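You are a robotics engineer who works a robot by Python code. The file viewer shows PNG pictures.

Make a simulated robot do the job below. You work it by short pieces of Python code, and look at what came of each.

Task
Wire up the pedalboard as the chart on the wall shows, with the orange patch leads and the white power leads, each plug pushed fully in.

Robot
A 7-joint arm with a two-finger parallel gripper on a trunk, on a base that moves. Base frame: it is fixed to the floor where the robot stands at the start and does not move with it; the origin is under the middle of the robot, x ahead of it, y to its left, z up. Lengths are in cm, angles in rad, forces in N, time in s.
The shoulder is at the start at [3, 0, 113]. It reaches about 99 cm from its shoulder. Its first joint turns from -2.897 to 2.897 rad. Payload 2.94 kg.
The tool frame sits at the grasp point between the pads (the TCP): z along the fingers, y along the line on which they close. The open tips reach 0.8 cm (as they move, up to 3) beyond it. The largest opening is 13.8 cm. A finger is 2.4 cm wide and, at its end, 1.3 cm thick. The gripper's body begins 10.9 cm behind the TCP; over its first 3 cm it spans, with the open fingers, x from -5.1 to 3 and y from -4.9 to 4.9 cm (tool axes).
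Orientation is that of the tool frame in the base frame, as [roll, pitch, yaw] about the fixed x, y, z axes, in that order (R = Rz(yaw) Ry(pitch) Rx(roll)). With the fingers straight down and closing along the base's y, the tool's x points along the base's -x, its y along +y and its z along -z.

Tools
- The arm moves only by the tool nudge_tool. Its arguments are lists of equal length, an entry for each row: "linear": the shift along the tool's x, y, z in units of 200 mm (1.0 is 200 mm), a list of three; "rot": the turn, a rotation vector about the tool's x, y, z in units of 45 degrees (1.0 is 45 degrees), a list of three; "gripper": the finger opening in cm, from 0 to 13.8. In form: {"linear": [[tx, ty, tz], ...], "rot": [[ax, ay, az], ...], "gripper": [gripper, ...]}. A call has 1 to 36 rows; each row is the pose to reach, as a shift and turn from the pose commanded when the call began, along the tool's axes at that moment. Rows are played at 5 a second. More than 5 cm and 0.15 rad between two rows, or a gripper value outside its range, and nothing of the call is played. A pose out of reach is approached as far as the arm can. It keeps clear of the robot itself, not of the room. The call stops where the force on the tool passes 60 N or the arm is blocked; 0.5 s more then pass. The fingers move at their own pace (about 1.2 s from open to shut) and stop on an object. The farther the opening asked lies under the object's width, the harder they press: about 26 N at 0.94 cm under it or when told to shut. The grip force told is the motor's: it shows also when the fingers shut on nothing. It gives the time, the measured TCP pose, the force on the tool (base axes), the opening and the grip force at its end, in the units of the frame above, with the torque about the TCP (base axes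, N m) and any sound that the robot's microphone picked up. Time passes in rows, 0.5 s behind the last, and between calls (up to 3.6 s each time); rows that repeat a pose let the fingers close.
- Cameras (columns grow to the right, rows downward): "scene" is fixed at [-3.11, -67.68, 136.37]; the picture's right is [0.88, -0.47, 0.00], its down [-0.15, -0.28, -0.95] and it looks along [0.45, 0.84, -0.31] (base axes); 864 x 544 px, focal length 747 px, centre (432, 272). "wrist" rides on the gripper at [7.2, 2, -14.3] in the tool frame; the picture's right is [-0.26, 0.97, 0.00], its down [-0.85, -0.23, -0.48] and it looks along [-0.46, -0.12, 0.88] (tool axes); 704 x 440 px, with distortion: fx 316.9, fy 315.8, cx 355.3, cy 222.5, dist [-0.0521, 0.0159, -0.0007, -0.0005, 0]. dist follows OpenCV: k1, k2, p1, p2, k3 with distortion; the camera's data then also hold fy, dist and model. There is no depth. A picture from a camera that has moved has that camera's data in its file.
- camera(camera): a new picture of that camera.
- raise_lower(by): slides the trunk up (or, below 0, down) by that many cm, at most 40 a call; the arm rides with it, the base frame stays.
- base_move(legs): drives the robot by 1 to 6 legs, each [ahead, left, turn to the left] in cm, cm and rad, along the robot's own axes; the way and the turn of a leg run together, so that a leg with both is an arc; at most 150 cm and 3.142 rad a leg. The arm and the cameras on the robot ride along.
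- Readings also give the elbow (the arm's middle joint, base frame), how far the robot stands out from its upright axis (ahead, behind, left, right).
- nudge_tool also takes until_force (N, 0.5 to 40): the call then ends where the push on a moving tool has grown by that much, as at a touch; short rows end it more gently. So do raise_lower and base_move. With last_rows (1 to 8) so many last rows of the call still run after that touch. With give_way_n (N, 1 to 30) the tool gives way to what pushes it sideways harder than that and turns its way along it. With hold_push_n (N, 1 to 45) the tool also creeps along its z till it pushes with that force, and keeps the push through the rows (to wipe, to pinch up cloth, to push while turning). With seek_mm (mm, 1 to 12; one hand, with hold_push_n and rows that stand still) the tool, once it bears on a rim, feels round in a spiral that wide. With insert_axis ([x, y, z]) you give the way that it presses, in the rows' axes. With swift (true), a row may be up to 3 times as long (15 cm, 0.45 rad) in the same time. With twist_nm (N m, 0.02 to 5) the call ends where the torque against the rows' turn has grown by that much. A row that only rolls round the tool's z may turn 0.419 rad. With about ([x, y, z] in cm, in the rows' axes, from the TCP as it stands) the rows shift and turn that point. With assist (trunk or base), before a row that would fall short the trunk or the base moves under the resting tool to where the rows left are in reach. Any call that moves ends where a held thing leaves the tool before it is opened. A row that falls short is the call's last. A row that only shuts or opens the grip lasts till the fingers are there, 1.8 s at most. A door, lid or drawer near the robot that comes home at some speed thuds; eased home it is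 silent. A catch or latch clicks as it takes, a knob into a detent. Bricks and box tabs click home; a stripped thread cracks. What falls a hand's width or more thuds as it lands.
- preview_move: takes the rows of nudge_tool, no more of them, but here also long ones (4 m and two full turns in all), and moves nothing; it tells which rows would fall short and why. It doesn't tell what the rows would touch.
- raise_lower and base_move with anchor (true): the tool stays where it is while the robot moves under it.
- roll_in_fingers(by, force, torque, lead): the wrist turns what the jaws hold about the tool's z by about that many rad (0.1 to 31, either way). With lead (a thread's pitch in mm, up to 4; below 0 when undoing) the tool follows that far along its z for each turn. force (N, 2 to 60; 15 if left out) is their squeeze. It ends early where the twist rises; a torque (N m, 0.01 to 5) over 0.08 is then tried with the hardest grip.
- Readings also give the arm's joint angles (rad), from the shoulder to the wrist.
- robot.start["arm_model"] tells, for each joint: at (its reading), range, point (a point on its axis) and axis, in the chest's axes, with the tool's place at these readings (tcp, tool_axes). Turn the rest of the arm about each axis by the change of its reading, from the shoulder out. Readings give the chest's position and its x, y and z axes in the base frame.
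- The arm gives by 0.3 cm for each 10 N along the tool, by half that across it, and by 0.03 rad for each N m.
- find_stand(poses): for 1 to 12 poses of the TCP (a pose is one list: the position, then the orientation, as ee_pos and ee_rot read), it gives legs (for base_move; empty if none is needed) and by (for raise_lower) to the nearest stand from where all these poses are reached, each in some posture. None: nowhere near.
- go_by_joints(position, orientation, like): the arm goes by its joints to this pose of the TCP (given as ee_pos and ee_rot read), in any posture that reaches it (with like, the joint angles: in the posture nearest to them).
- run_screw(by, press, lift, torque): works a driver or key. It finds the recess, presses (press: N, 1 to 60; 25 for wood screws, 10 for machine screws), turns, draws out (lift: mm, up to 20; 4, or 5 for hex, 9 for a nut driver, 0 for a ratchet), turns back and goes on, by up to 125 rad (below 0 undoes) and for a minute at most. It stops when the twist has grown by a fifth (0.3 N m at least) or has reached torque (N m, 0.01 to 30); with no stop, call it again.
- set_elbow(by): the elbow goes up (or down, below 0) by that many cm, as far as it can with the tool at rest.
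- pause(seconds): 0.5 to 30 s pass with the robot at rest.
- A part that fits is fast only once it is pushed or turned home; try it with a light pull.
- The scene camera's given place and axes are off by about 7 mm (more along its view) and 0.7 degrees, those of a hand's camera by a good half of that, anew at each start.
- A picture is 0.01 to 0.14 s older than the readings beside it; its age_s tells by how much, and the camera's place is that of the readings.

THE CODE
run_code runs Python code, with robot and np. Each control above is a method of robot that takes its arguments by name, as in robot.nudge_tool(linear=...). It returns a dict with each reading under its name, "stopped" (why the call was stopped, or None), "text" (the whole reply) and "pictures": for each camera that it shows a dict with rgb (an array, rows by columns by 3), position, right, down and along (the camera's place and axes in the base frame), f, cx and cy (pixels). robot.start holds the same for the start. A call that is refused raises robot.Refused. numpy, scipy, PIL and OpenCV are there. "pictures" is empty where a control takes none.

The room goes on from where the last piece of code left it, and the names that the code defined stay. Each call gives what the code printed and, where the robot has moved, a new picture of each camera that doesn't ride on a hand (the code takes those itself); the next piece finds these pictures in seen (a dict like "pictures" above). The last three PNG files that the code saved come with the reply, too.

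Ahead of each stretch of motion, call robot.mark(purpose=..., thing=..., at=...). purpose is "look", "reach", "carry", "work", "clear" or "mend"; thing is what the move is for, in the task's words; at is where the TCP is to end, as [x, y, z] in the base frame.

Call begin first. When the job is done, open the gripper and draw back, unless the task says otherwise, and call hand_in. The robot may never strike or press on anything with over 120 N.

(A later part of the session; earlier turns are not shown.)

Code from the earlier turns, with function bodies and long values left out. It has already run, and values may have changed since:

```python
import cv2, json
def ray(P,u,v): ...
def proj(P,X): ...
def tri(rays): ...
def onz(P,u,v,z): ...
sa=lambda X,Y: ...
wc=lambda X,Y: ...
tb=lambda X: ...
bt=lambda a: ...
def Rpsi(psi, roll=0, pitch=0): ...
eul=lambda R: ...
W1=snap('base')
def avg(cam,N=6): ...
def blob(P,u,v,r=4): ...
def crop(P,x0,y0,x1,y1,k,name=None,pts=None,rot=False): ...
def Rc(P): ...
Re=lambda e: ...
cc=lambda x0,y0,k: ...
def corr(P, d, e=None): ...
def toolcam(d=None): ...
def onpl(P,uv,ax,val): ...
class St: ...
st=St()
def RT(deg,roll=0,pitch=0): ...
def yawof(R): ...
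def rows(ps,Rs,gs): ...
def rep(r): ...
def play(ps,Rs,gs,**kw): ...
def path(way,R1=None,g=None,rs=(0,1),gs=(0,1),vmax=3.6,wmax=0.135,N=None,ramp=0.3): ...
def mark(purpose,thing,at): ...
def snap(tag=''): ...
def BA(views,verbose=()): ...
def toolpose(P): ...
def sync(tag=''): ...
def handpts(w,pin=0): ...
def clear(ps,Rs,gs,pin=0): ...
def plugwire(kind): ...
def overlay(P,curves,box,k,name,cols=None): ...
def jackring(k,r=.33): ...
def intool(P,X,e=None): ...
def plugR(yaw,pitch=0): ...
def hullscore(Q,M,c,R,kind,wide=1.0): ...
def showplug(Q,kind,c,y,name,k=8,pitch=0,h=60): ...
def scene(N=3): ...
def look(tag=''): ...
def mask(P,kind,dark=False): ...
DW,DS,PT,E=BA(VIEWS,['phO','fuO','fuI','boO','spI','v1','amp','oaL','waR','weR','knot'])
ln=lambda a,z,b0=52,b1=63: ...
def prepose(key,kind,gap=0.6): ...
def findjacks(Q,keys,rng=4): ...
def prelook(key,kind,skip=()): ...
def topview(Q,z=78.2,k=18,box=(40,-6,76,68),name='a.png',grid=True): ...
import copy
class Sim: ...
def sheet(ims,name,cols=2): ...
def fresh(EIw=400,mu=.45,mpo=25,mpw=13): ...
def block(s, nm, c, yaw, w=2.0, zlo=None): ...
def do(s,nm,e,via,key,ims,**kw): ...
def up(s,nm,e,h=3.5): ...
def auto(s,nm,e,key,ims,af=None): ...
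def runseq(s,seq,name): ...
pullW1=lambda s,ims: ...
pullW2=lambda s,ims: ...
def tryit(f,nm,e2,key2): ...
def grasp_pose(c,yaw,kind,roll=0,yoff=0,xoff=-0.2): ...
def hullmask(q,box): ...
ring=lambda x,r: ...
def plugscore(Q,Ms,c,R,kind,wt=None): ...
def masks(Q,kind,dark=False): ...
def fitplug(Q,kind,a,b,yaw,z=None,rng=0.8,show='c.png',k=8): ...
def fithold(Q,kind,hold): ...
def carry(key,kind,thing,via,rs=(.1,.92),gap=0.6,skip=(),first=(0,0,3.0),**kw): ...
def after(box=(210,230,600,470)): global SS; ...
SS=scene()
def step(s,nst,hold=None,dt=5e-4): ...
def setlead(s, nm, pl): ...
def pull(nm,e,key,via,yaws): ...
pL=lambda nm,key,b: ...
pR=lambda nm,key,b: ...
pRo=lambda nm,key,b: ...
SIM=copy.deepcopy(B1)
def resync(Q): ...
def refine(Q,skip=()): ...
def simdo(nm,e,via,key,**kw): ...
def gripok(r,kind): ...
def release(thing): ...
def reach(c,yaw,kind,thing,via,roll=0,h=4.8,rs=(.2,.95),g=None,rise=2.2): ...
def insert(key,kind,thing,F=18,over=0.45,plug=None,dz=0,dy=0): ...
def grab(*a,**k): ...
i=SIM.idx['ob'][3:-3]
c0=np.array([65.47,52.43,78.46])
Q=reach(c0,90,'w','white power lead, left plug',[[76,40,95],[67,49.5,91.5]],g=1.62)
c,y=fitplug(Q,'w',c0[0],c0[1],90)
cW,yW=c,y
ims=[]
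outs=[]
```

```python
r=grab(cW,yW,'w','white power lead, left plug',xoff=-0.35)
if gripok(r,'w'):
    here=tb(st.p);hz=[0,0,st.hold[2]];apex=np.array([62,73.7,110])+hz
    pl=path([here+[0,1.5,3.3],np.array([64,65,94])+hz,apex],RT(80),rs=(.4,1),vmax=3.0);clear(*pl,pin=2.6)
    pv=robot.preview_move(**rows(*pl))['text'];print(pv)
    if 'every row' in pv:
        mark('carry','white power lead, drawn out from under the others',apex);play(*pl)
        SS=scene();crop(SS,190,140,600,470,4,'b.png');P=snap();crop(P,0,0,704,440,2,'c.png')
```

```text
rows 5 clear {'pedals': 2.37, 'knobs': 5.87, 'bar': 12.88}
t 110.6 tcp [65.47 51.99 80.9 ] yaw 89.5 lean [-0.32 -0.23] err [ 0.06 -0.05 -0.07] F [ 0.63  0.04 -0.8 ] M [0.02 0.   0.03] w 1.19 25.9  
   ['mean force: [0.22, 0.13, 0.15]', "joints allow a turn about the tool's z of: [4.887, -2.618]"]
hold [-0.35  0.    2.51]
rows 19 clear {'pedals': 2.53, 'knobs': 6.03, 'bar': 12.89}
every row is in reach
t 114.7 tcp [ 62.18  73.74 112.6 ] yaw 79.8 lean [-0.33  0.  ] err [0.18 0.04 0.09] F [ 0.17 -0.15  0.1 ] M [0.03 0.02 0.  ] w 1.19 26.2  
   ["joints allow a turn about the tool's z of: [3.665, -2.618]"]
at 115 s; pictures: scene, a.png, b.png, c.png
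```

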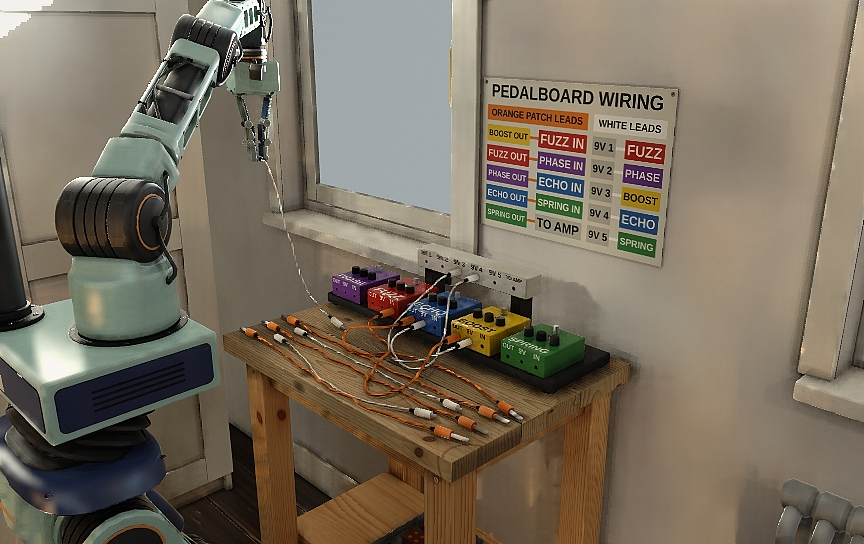

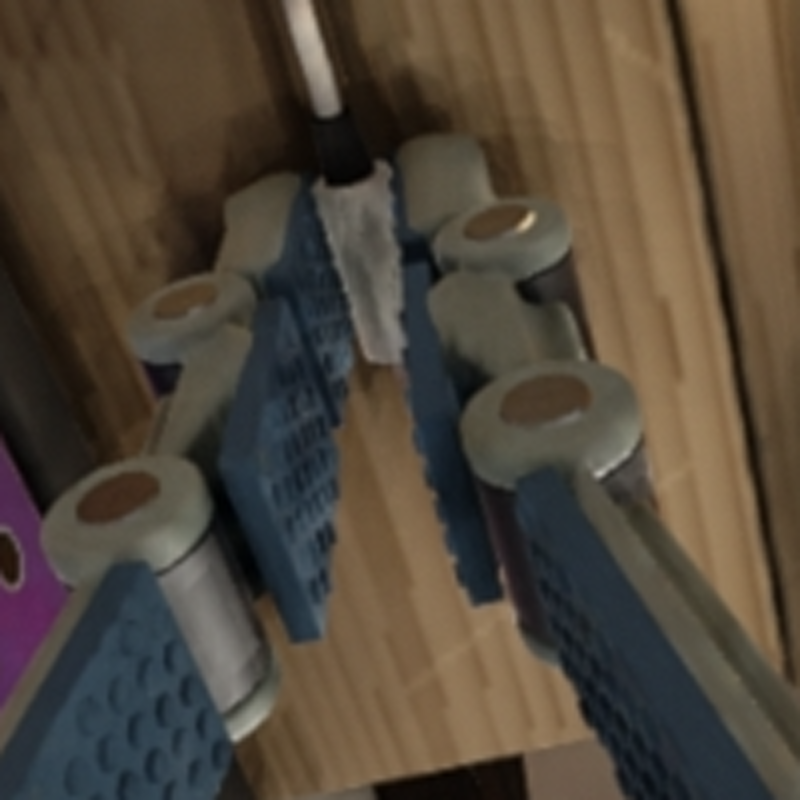

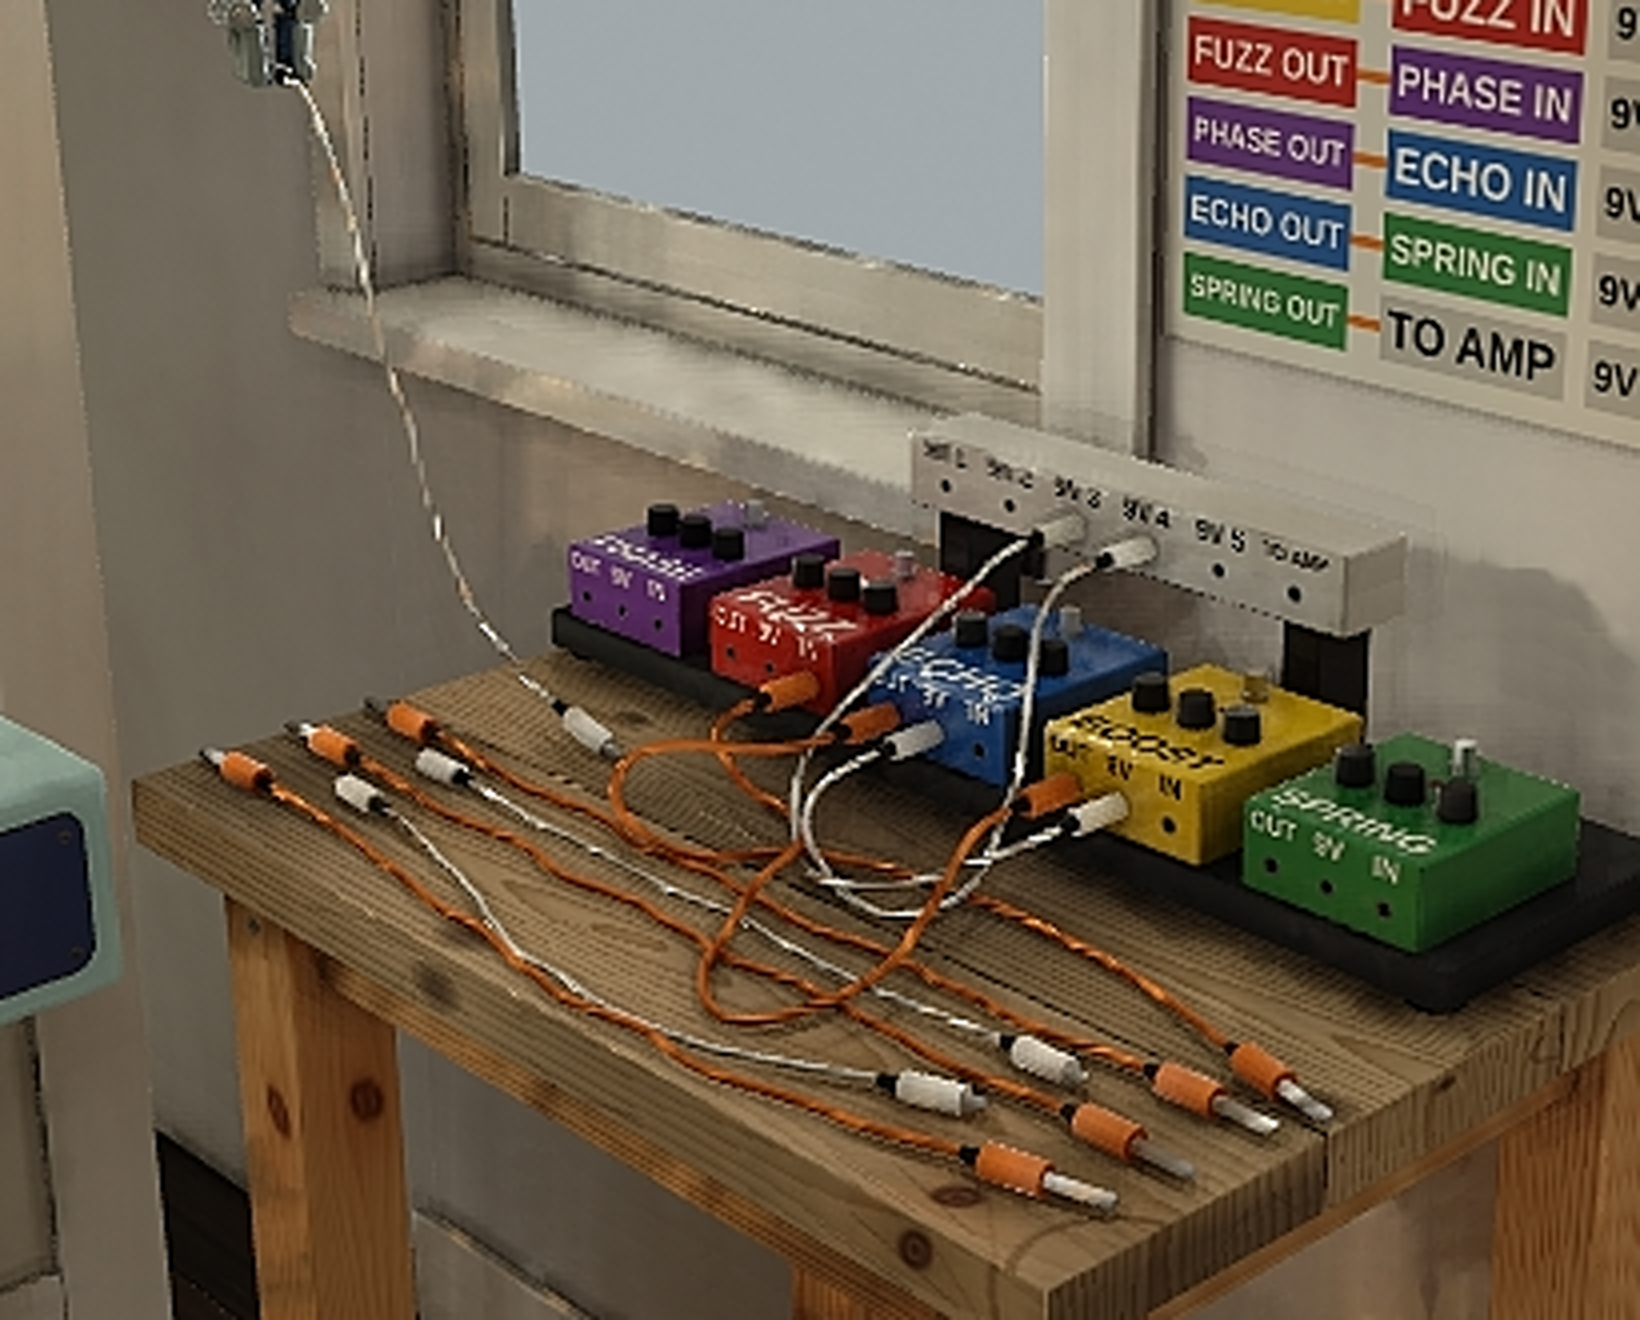

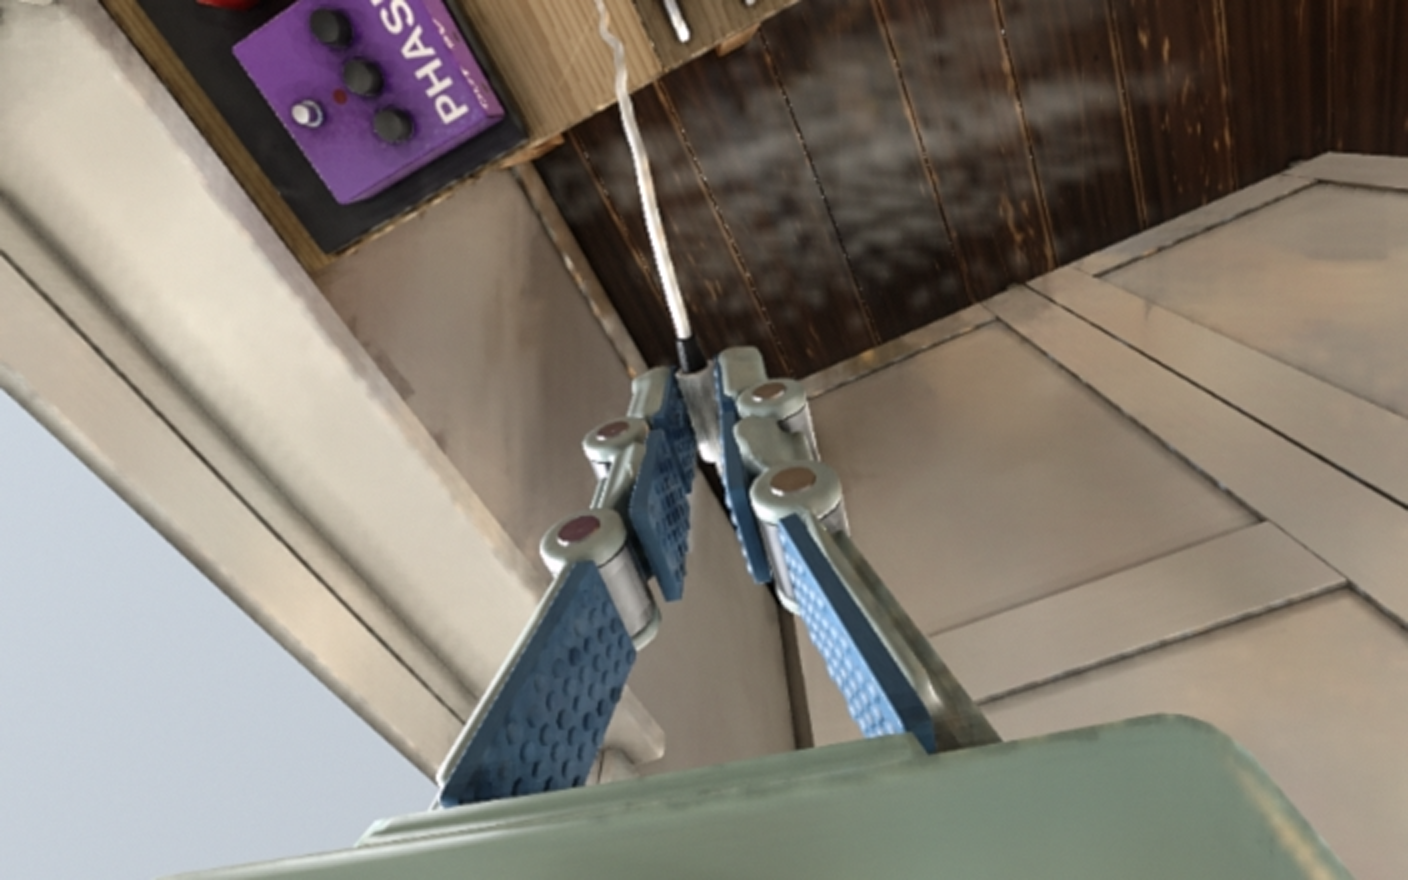

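```python
Q=carry('v2','w','white power lead to 9V 2',[[63.5,56,106],[73,41,94]],first=(0.2,-4,-0.3),rs=(.05,.8))
SIM=outs[3];SS=scene();crop(SS,210,230,600,470,4,'a.png');
```

```text
rows 20 clear {'pedals': 3.72, 'knobs': 1.67, 'bar': 0.65}
t 119.4 tcp [79.83 39.37 91.72] yaw -0.2 lean [-0.34  0.09] err [-0.01 -0.14 -0.  ] F [ 0.62  0.76 -0.3 ] M [-0.03 -0.01 -0.01] w 1.19 25.9  
   ["joints allow a turn about the tool's z of: [3.142, -3.491]"]
cam-cmd [-0.1  -0.09  0.04] ee-cmd [-0.01 -0.14 -0.  ]
jacks {'v1': 0.0, 'v5': 0.0, 'amp': 0.2} shift [-0.07 -0.03  0.02]
jack in tool [-3.44  0.12  2.52] hold [-0.35  0.    2.51] seen [-0.26 -0.01  2.51]
at 119 s; pictures: scene, c.png, b.png, a.png
```

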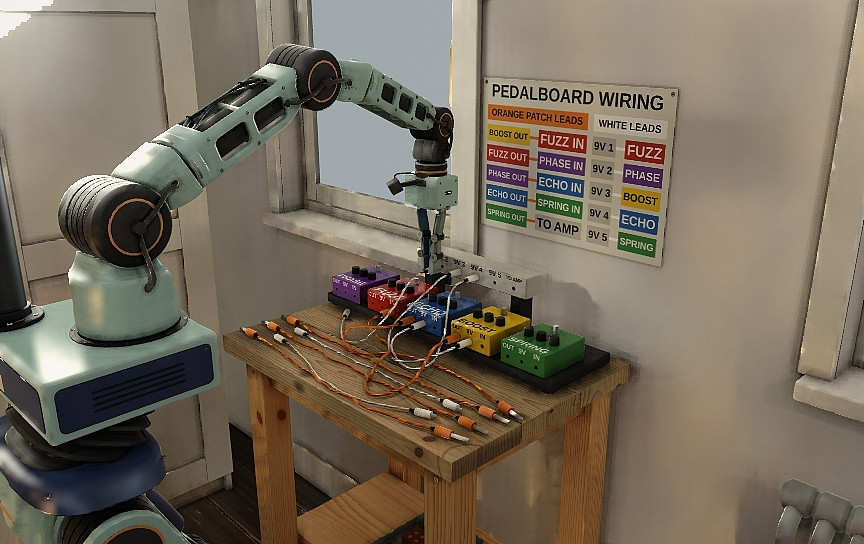

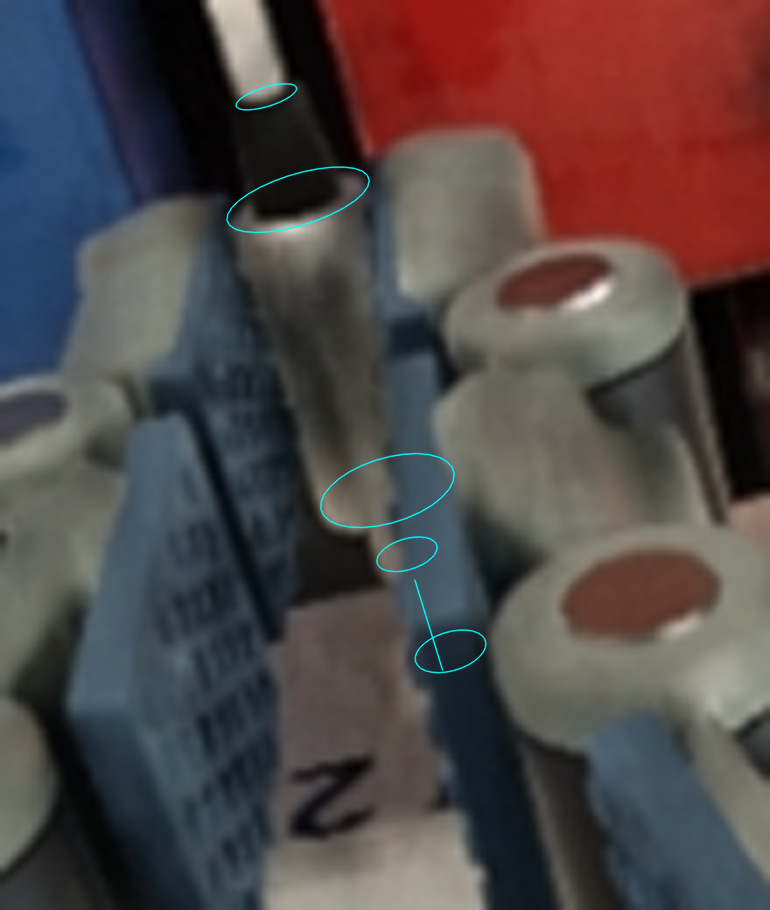

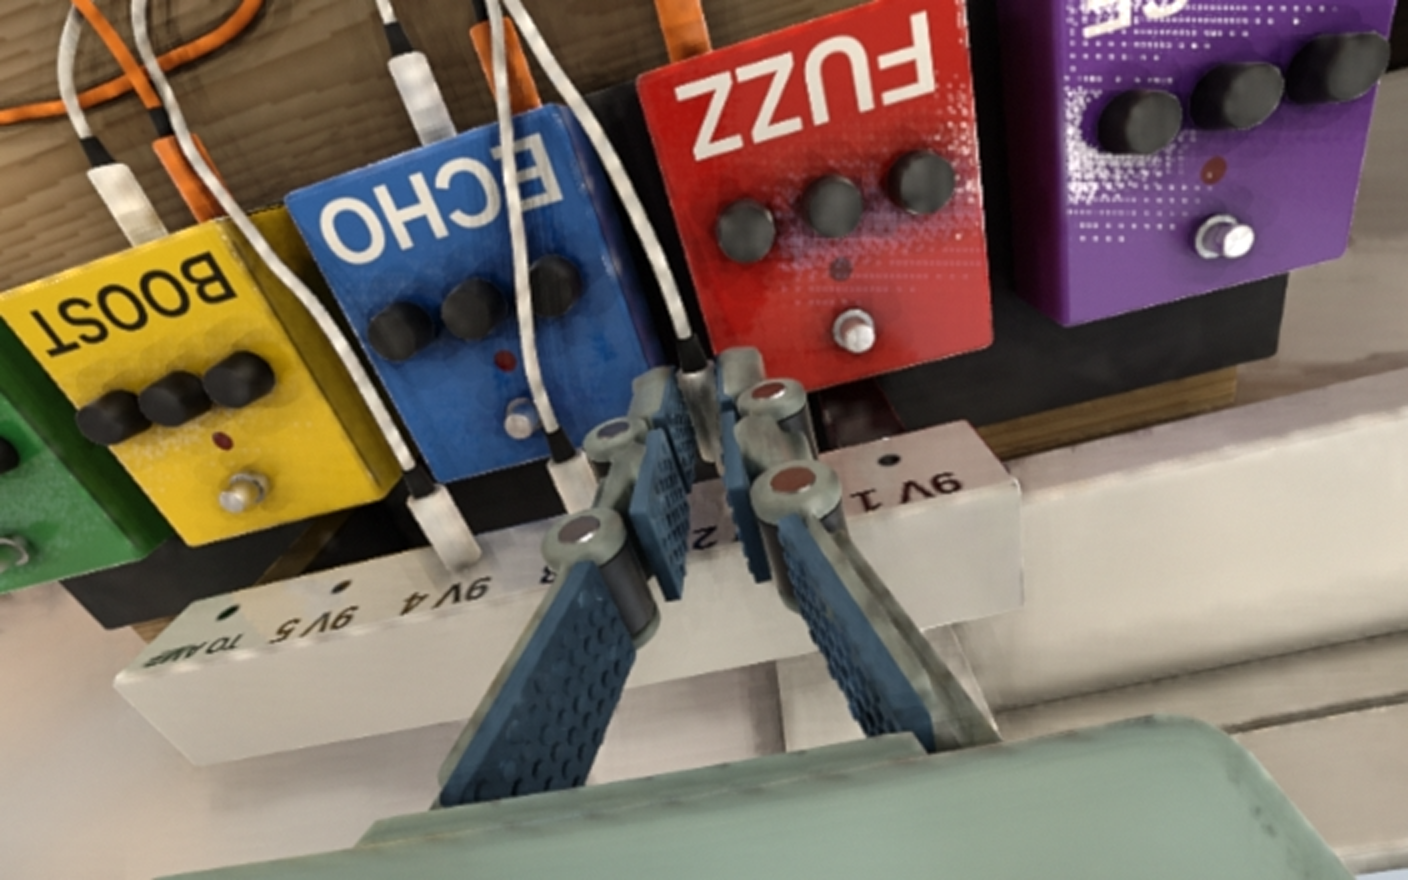

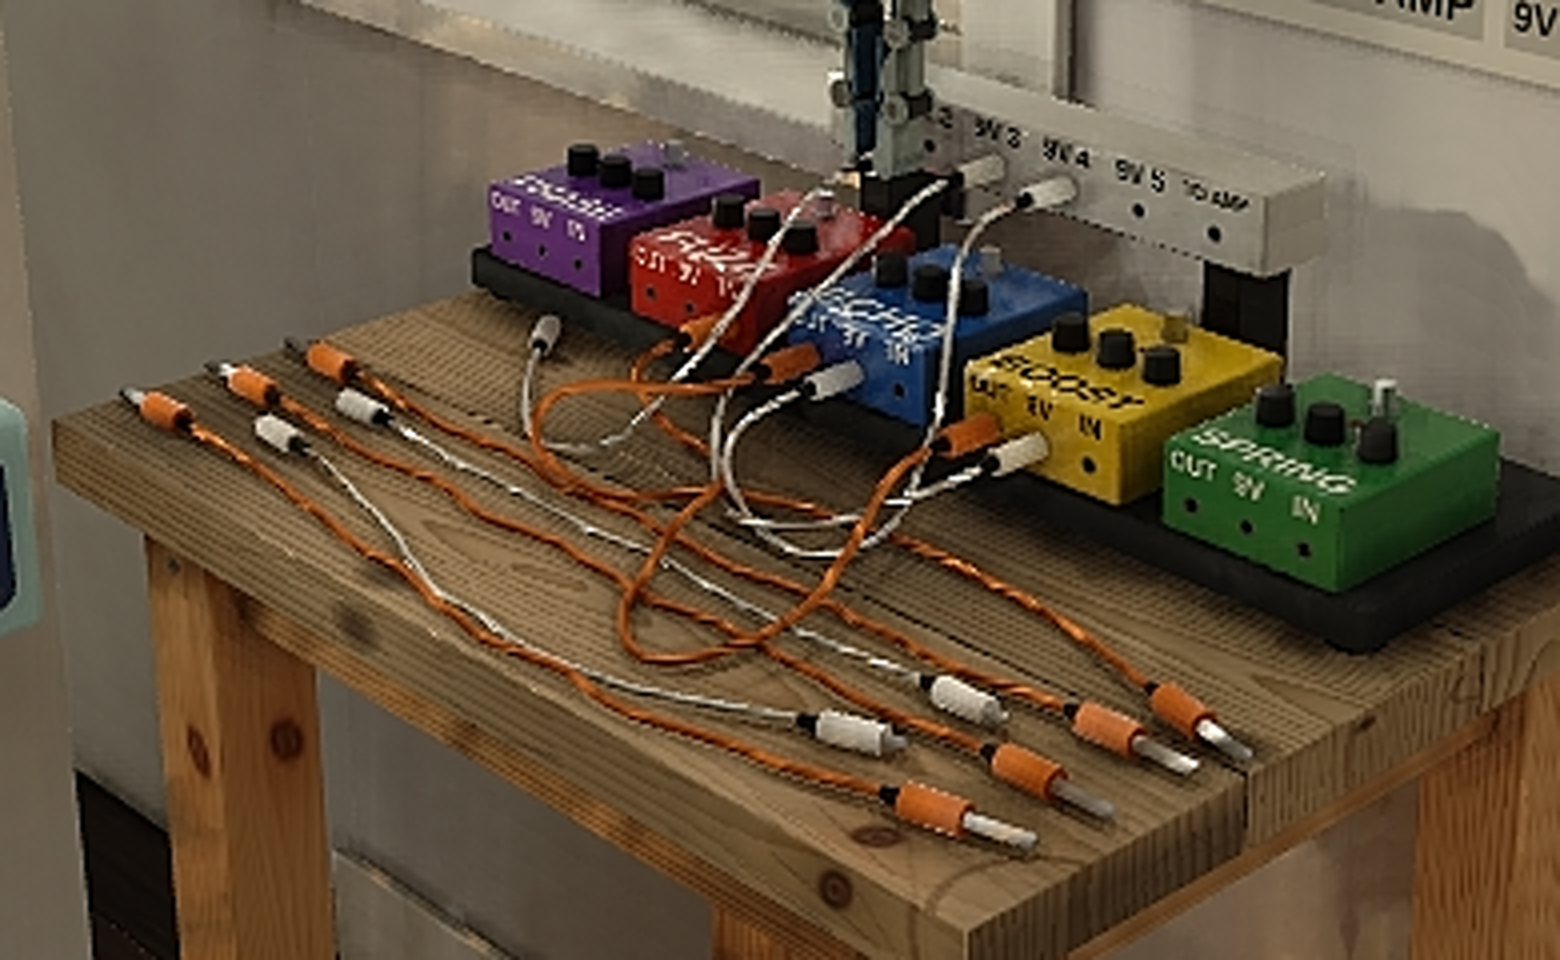

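```python
insert('v2','w','white plug into 9V 2'); after()
```

```text
travel 1.72 gap 0.77 side [-0.    0.11 -0.03]
t 121.0 tcp [81.64 39.55 91.56] yaw -0.0 lean [-0.63 -0.32] err [-0.26  0.04 -0.16] F [-10.51  -0.14   1.8 ] M [-0.01  0.14 -0.03] w 1.19 25.8  
   ["joints allow a turn about the tool's z of: [2.967, -3.316]", 'heard: snap']
past home by 0.19
t 121.7 tcp [81.6  39.56 91.53] yaw -0.1 lean [ 0.17 -0.26] err [ 0.3   0.05 -0.19] F [ 0.93 -0.77 -0.5 ] M [-0.02  0.01 -0.04] w 1.19 25.7  
   ["joints allow a turn about the tool's z of: [3.142, -3.491]"]
at 122 s; pictures: scene, c.png, a.png, b.png
```

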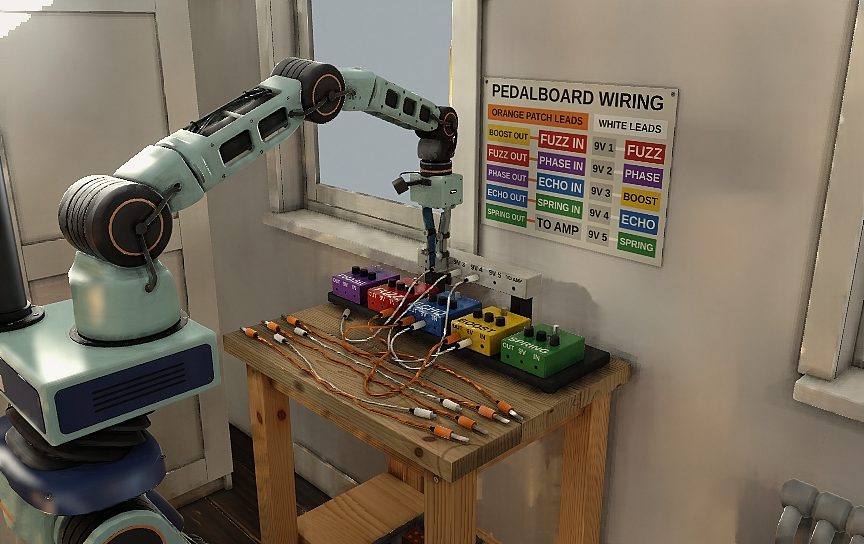

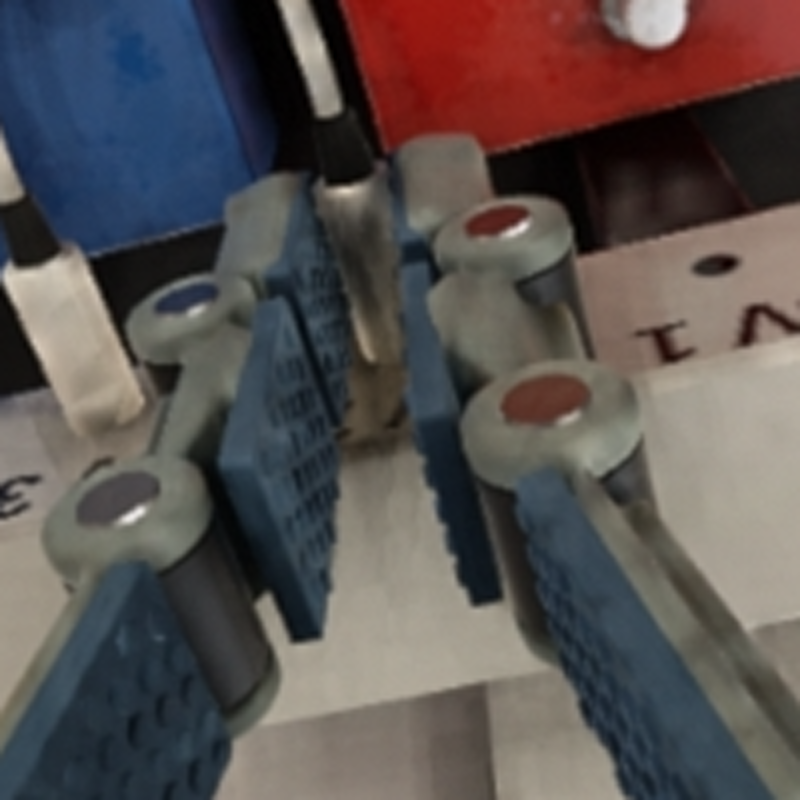

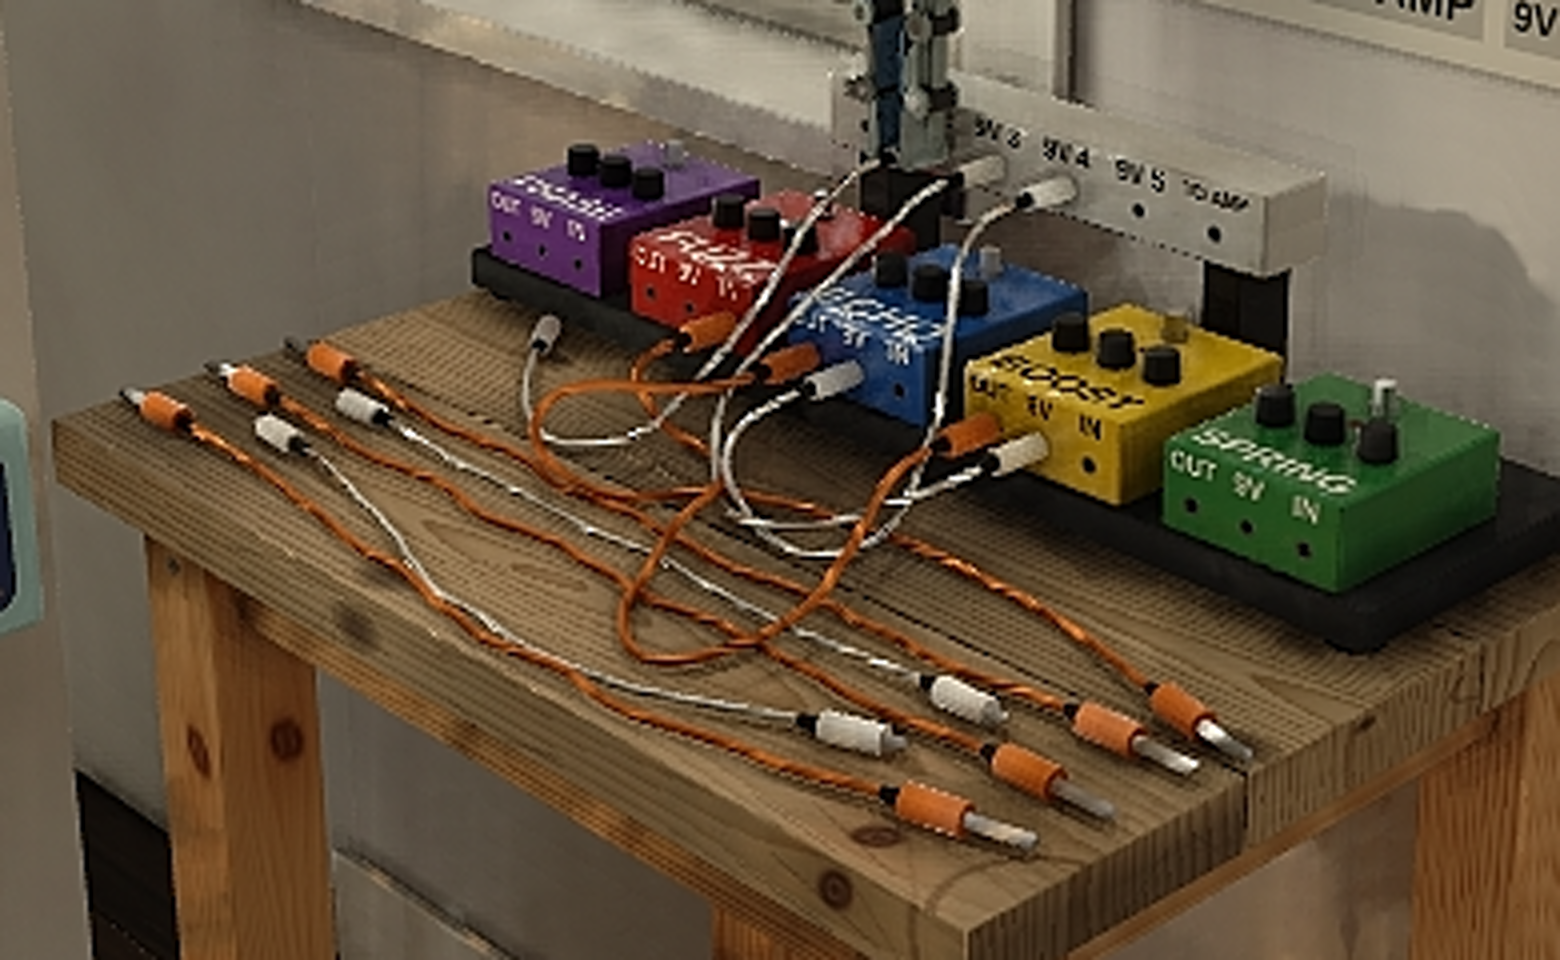

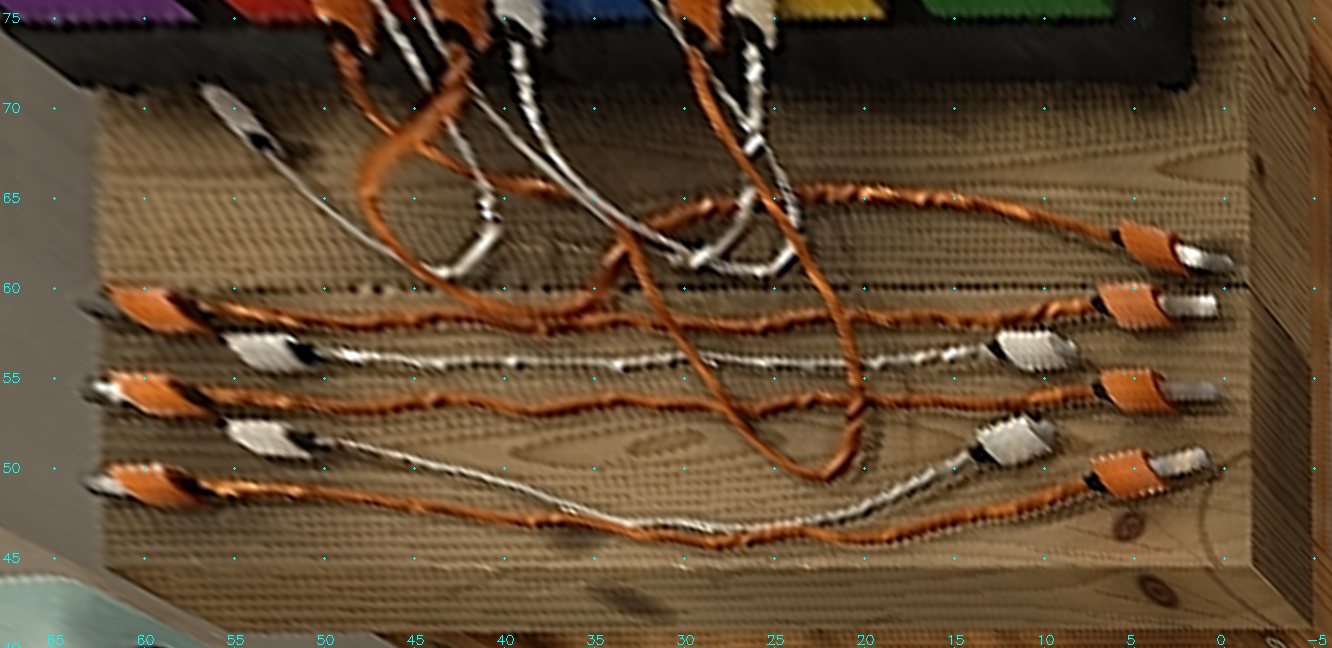

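```python
import inspect
c,y=fitplug(SS,'w',69.3,55.0,40)
print(c,y)
```

```text
plug [68.67 53.91 78.46] yaw 42.9 score -5
[68.67 53.91 78.46] 42.92698935418046
at 122 s; pictures: c.png
```

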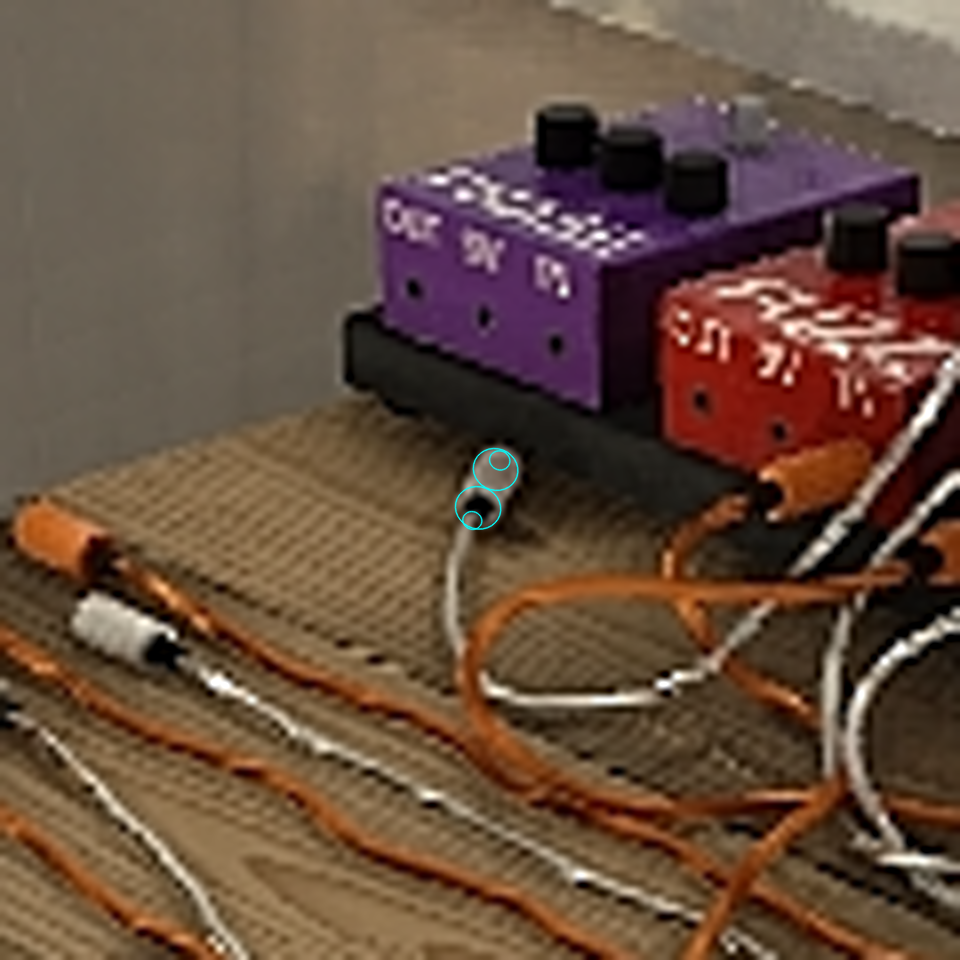

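```python
P=snap();crop(P,0,0,704,440,2,'b.png')
```

```text
at 122 s; pictures: b.png
```

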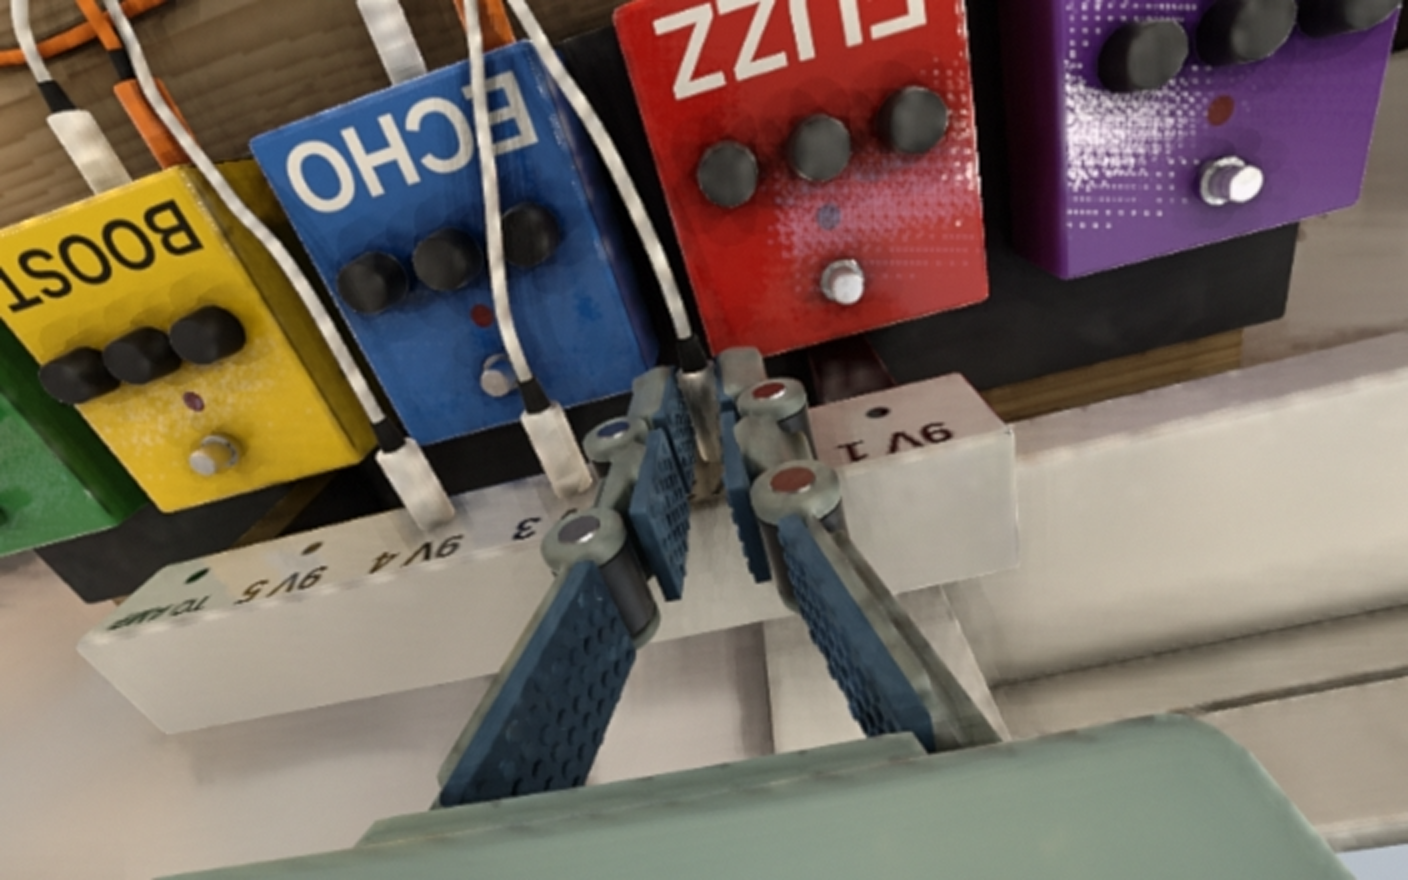

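```python
c=np.array([68.67,53.91,78.46])
for yaw in (43,35):
  for roll in (0,8,14):
    for xo in (-0.4,-0.8):
        gp,gR=grasp_pose(c,yaw,'w',roll,0,xo)
        X=tb(bt(gp)+handpts(1.62)@gR.T)
        lo=X[X[:,2]<80.5];hi=X[(X[:,2]>=80.5)&(X[:,2]<84.8)]
        print(yaw,roll,xo,'tips amax %.2f zmin %.2f knuckle amax %.2f'%(lo[:,0].max(),lo[:,2].min(),hi[:,0].max()))
print(SIM.pose('wa','R'))
```

```text
43 0 -0.4 tips amax 70.69 zmin 78.02 knuckle amax 71.46
43 0 -0.8 tips amax 70.40 zmin 78.02 knuckle amax 71.17
43 8 -0.4 tips amax 70.69 zmin 78.08 knuckle amax 71.08
43 8 -0.8 tips amax 70.40 zmin 78.08 knuckle amax 70.79
43 14 -0.4 tips amax 70.64 zmin 78.01 knuckle amax 70.75
43 14 -0.8 tips amax 70.35 zmin 78.01 knuckle amax 70.45
35 0 -0.4 tips amax 70.54 zmin 78.02 knuckle amax 71.24
35 0 -0.8 tips amax 70.21 zmin 78.02 knuckle amax 70.91
35 8 -0.4 tips amax 70.53 zmin 78.08 knuckle amax 70.92
35 8 -0.8 tips amax 70.20 zmin 78.08 knuckle amax 70.59
35 14 -0.4 tips amax 70.49 zmin 78.01 knuckle amax 70.64
35 14 -0.8 tips amax 70.16 zmin 78.01 knuckle amax 70.31
(array([63.07, 53.64, 78.47]), np.float64(52.452416340633086), np.float64(1.2264753743499905))
at 122 s; pictures: none, as the robot has not moved
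```

```python
release('white plug in 9V 2')
Q=reach(c+[-0.9,-0.5,0],42,'w','white lead, free plug',[[77,43,95.2],[68.5,50,92]],roll=14,g=1.7,rise=2.4,h=5.0)
c,y=fitplug(Q,'w',68.67,53.9,43,rng=1.2)
S2=scene();crop(S2,290,260,410,360,8,'a.png')
```

```text
t 122.5 tcp [81.49 39.59 91.75] yaw 0.0 lean [-0.17  0.03] err [0.07 0.11 0.03] F [-0.18 -0.26  0.5 ] M [ 0.   -0.03  0.  ] w 1.96 0.1  
   ["joints allow a turn about the tool's z of: [3.142, -3.491]"]
rows 12 clear {'pedals': 0.73, 'knobs': 2.41, 'bar': 0.14}
t 125.3 tcp [67.3  53.86 86.16] yaw 41.8 lean [  9.44 -10.54] err [ 0.15  0.07 -0.08] F [-0.29  0.08  0.3 ] M [-0.01 -0.02 -0.01] w 1.68 0.1  
   ["joints allow a turn about the tool's z of: [3.84, -3.491]"]
cam-cmd [ 0.02  0.19 -0.06] ee-cmd [ 0.15  0.07 -0.08]
jacks {'fuO': 0.1, 'fu9': 0.2, 'v1': 0.2} shift [0.05 0.02 0.09]
plug [68.76 54.08 78.46] yaw 42.4 score -102
at 125 s; pictures: scene, b.png, c.png, a.png
```

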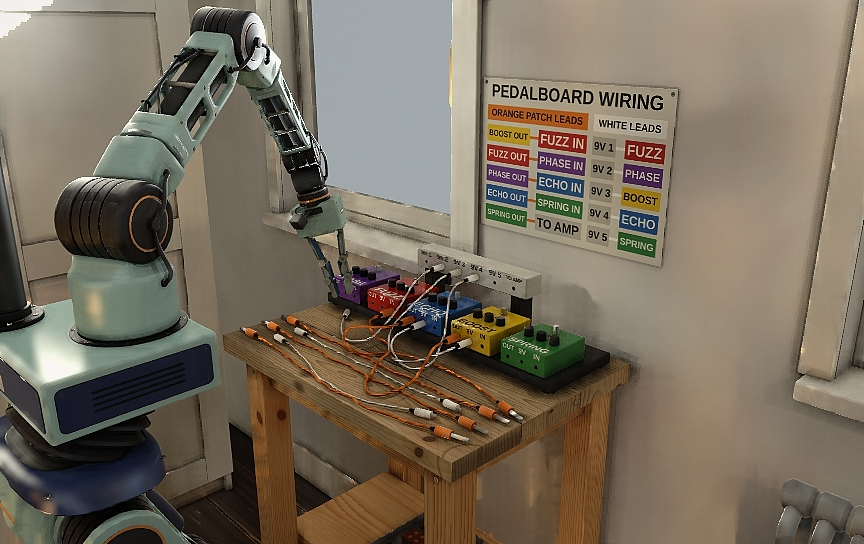

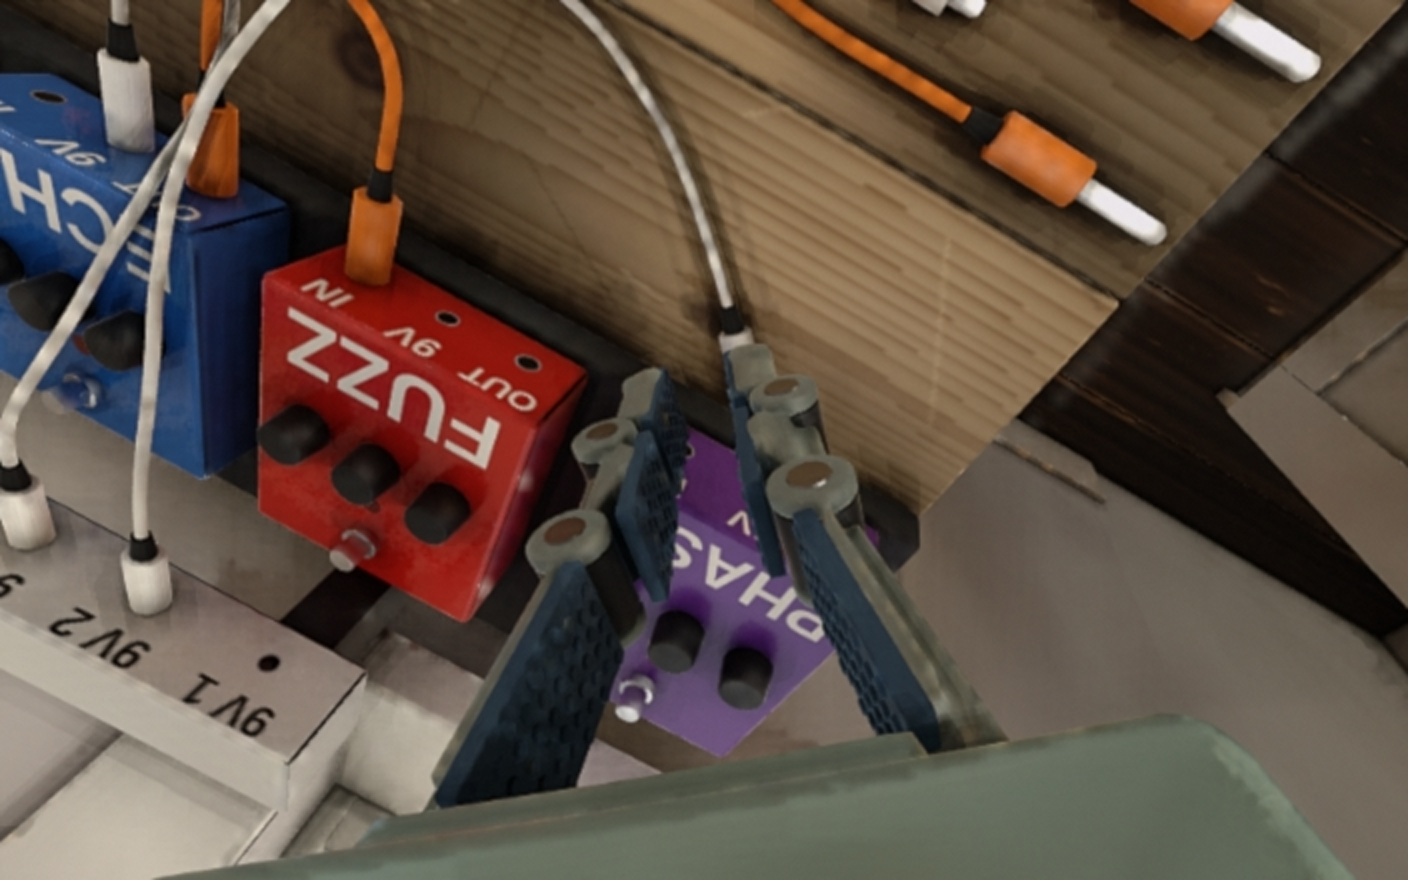

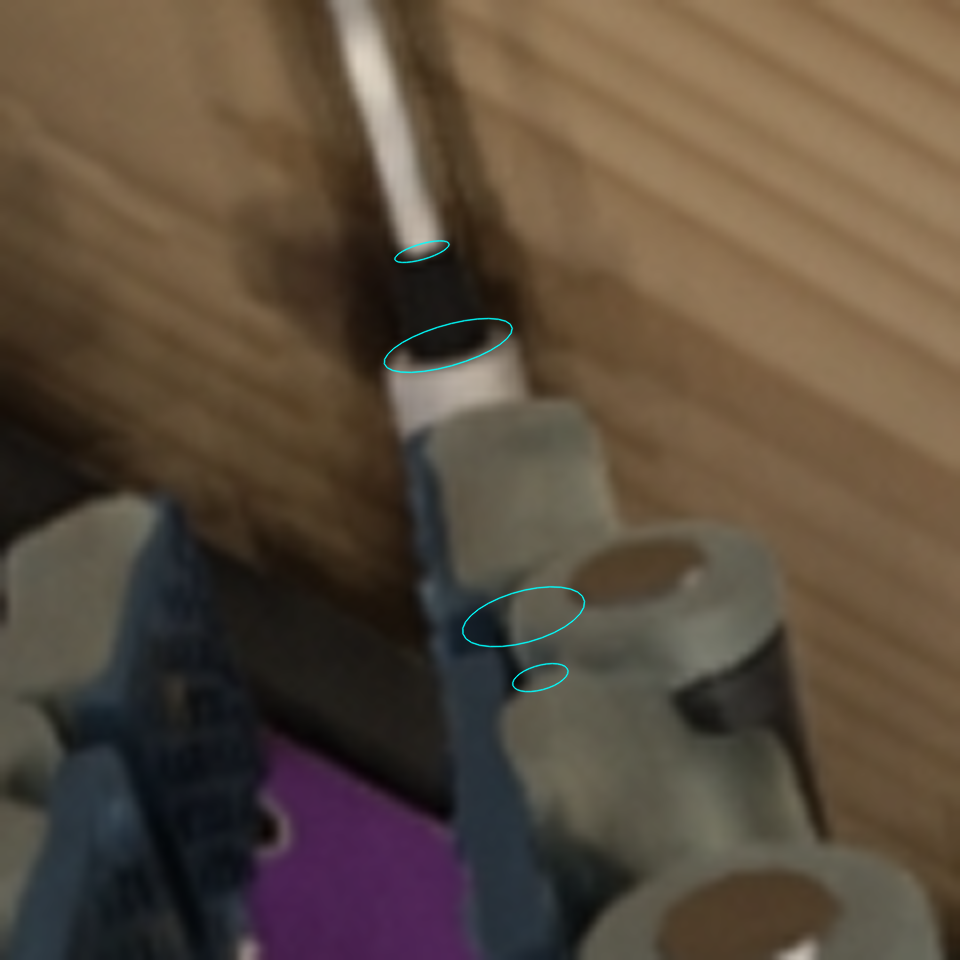

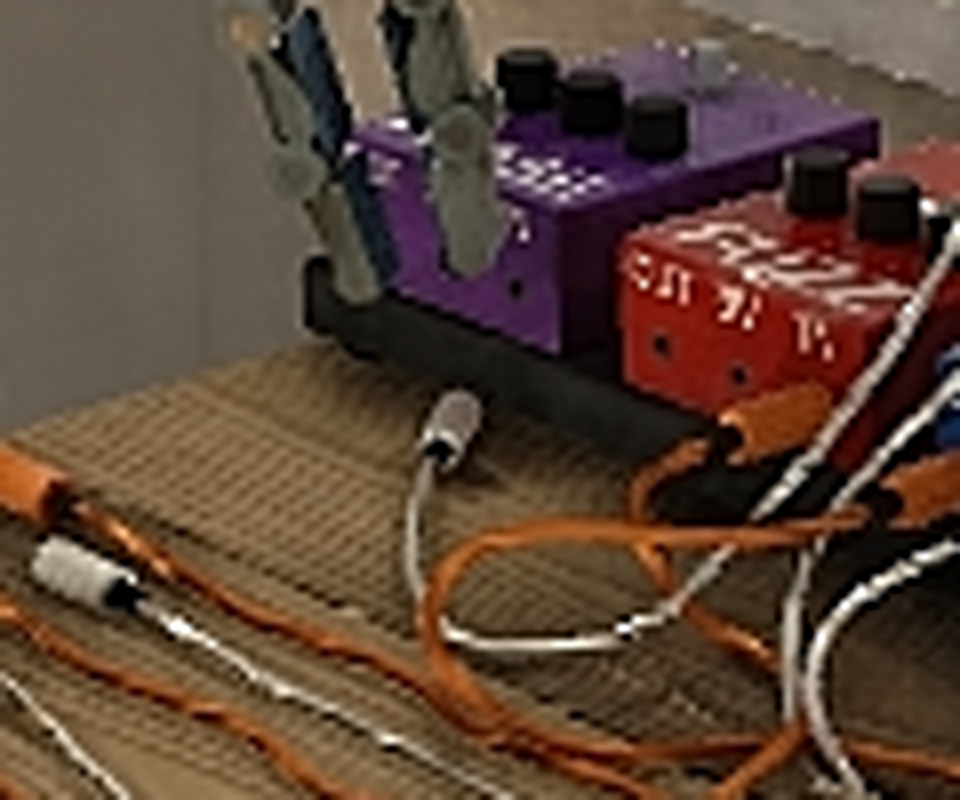

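```python
r=grab(np.array([68.75,54.06,78.46]),42.5,'w','white lead, free plug',roll=14,xoff=-0.7,guard=8)
print(gripok(r,'w'))
```

```text
rows 5 clear {'pedals': 0.07, 'knobs': 3.67, 'bar': 13.32}
t 128.6 tcp [67.9  54.03 81.25] yaw 42.5 lean [ 9.34 -9.96] err [ 0.13 -0.07  0.01] F [ 1.14 -0.    0.6 ] M [ 0.04 -0.01  0.02] w 1.21 26.0  
   ['mean force: [-0.19, -0.06, 0.77]', "joints allow a turn about the tool's z of: [3.84, -3.491]"]
hold [-0.7   0.    2.86]
True
at 129 s; pictures: scene, a.png
```

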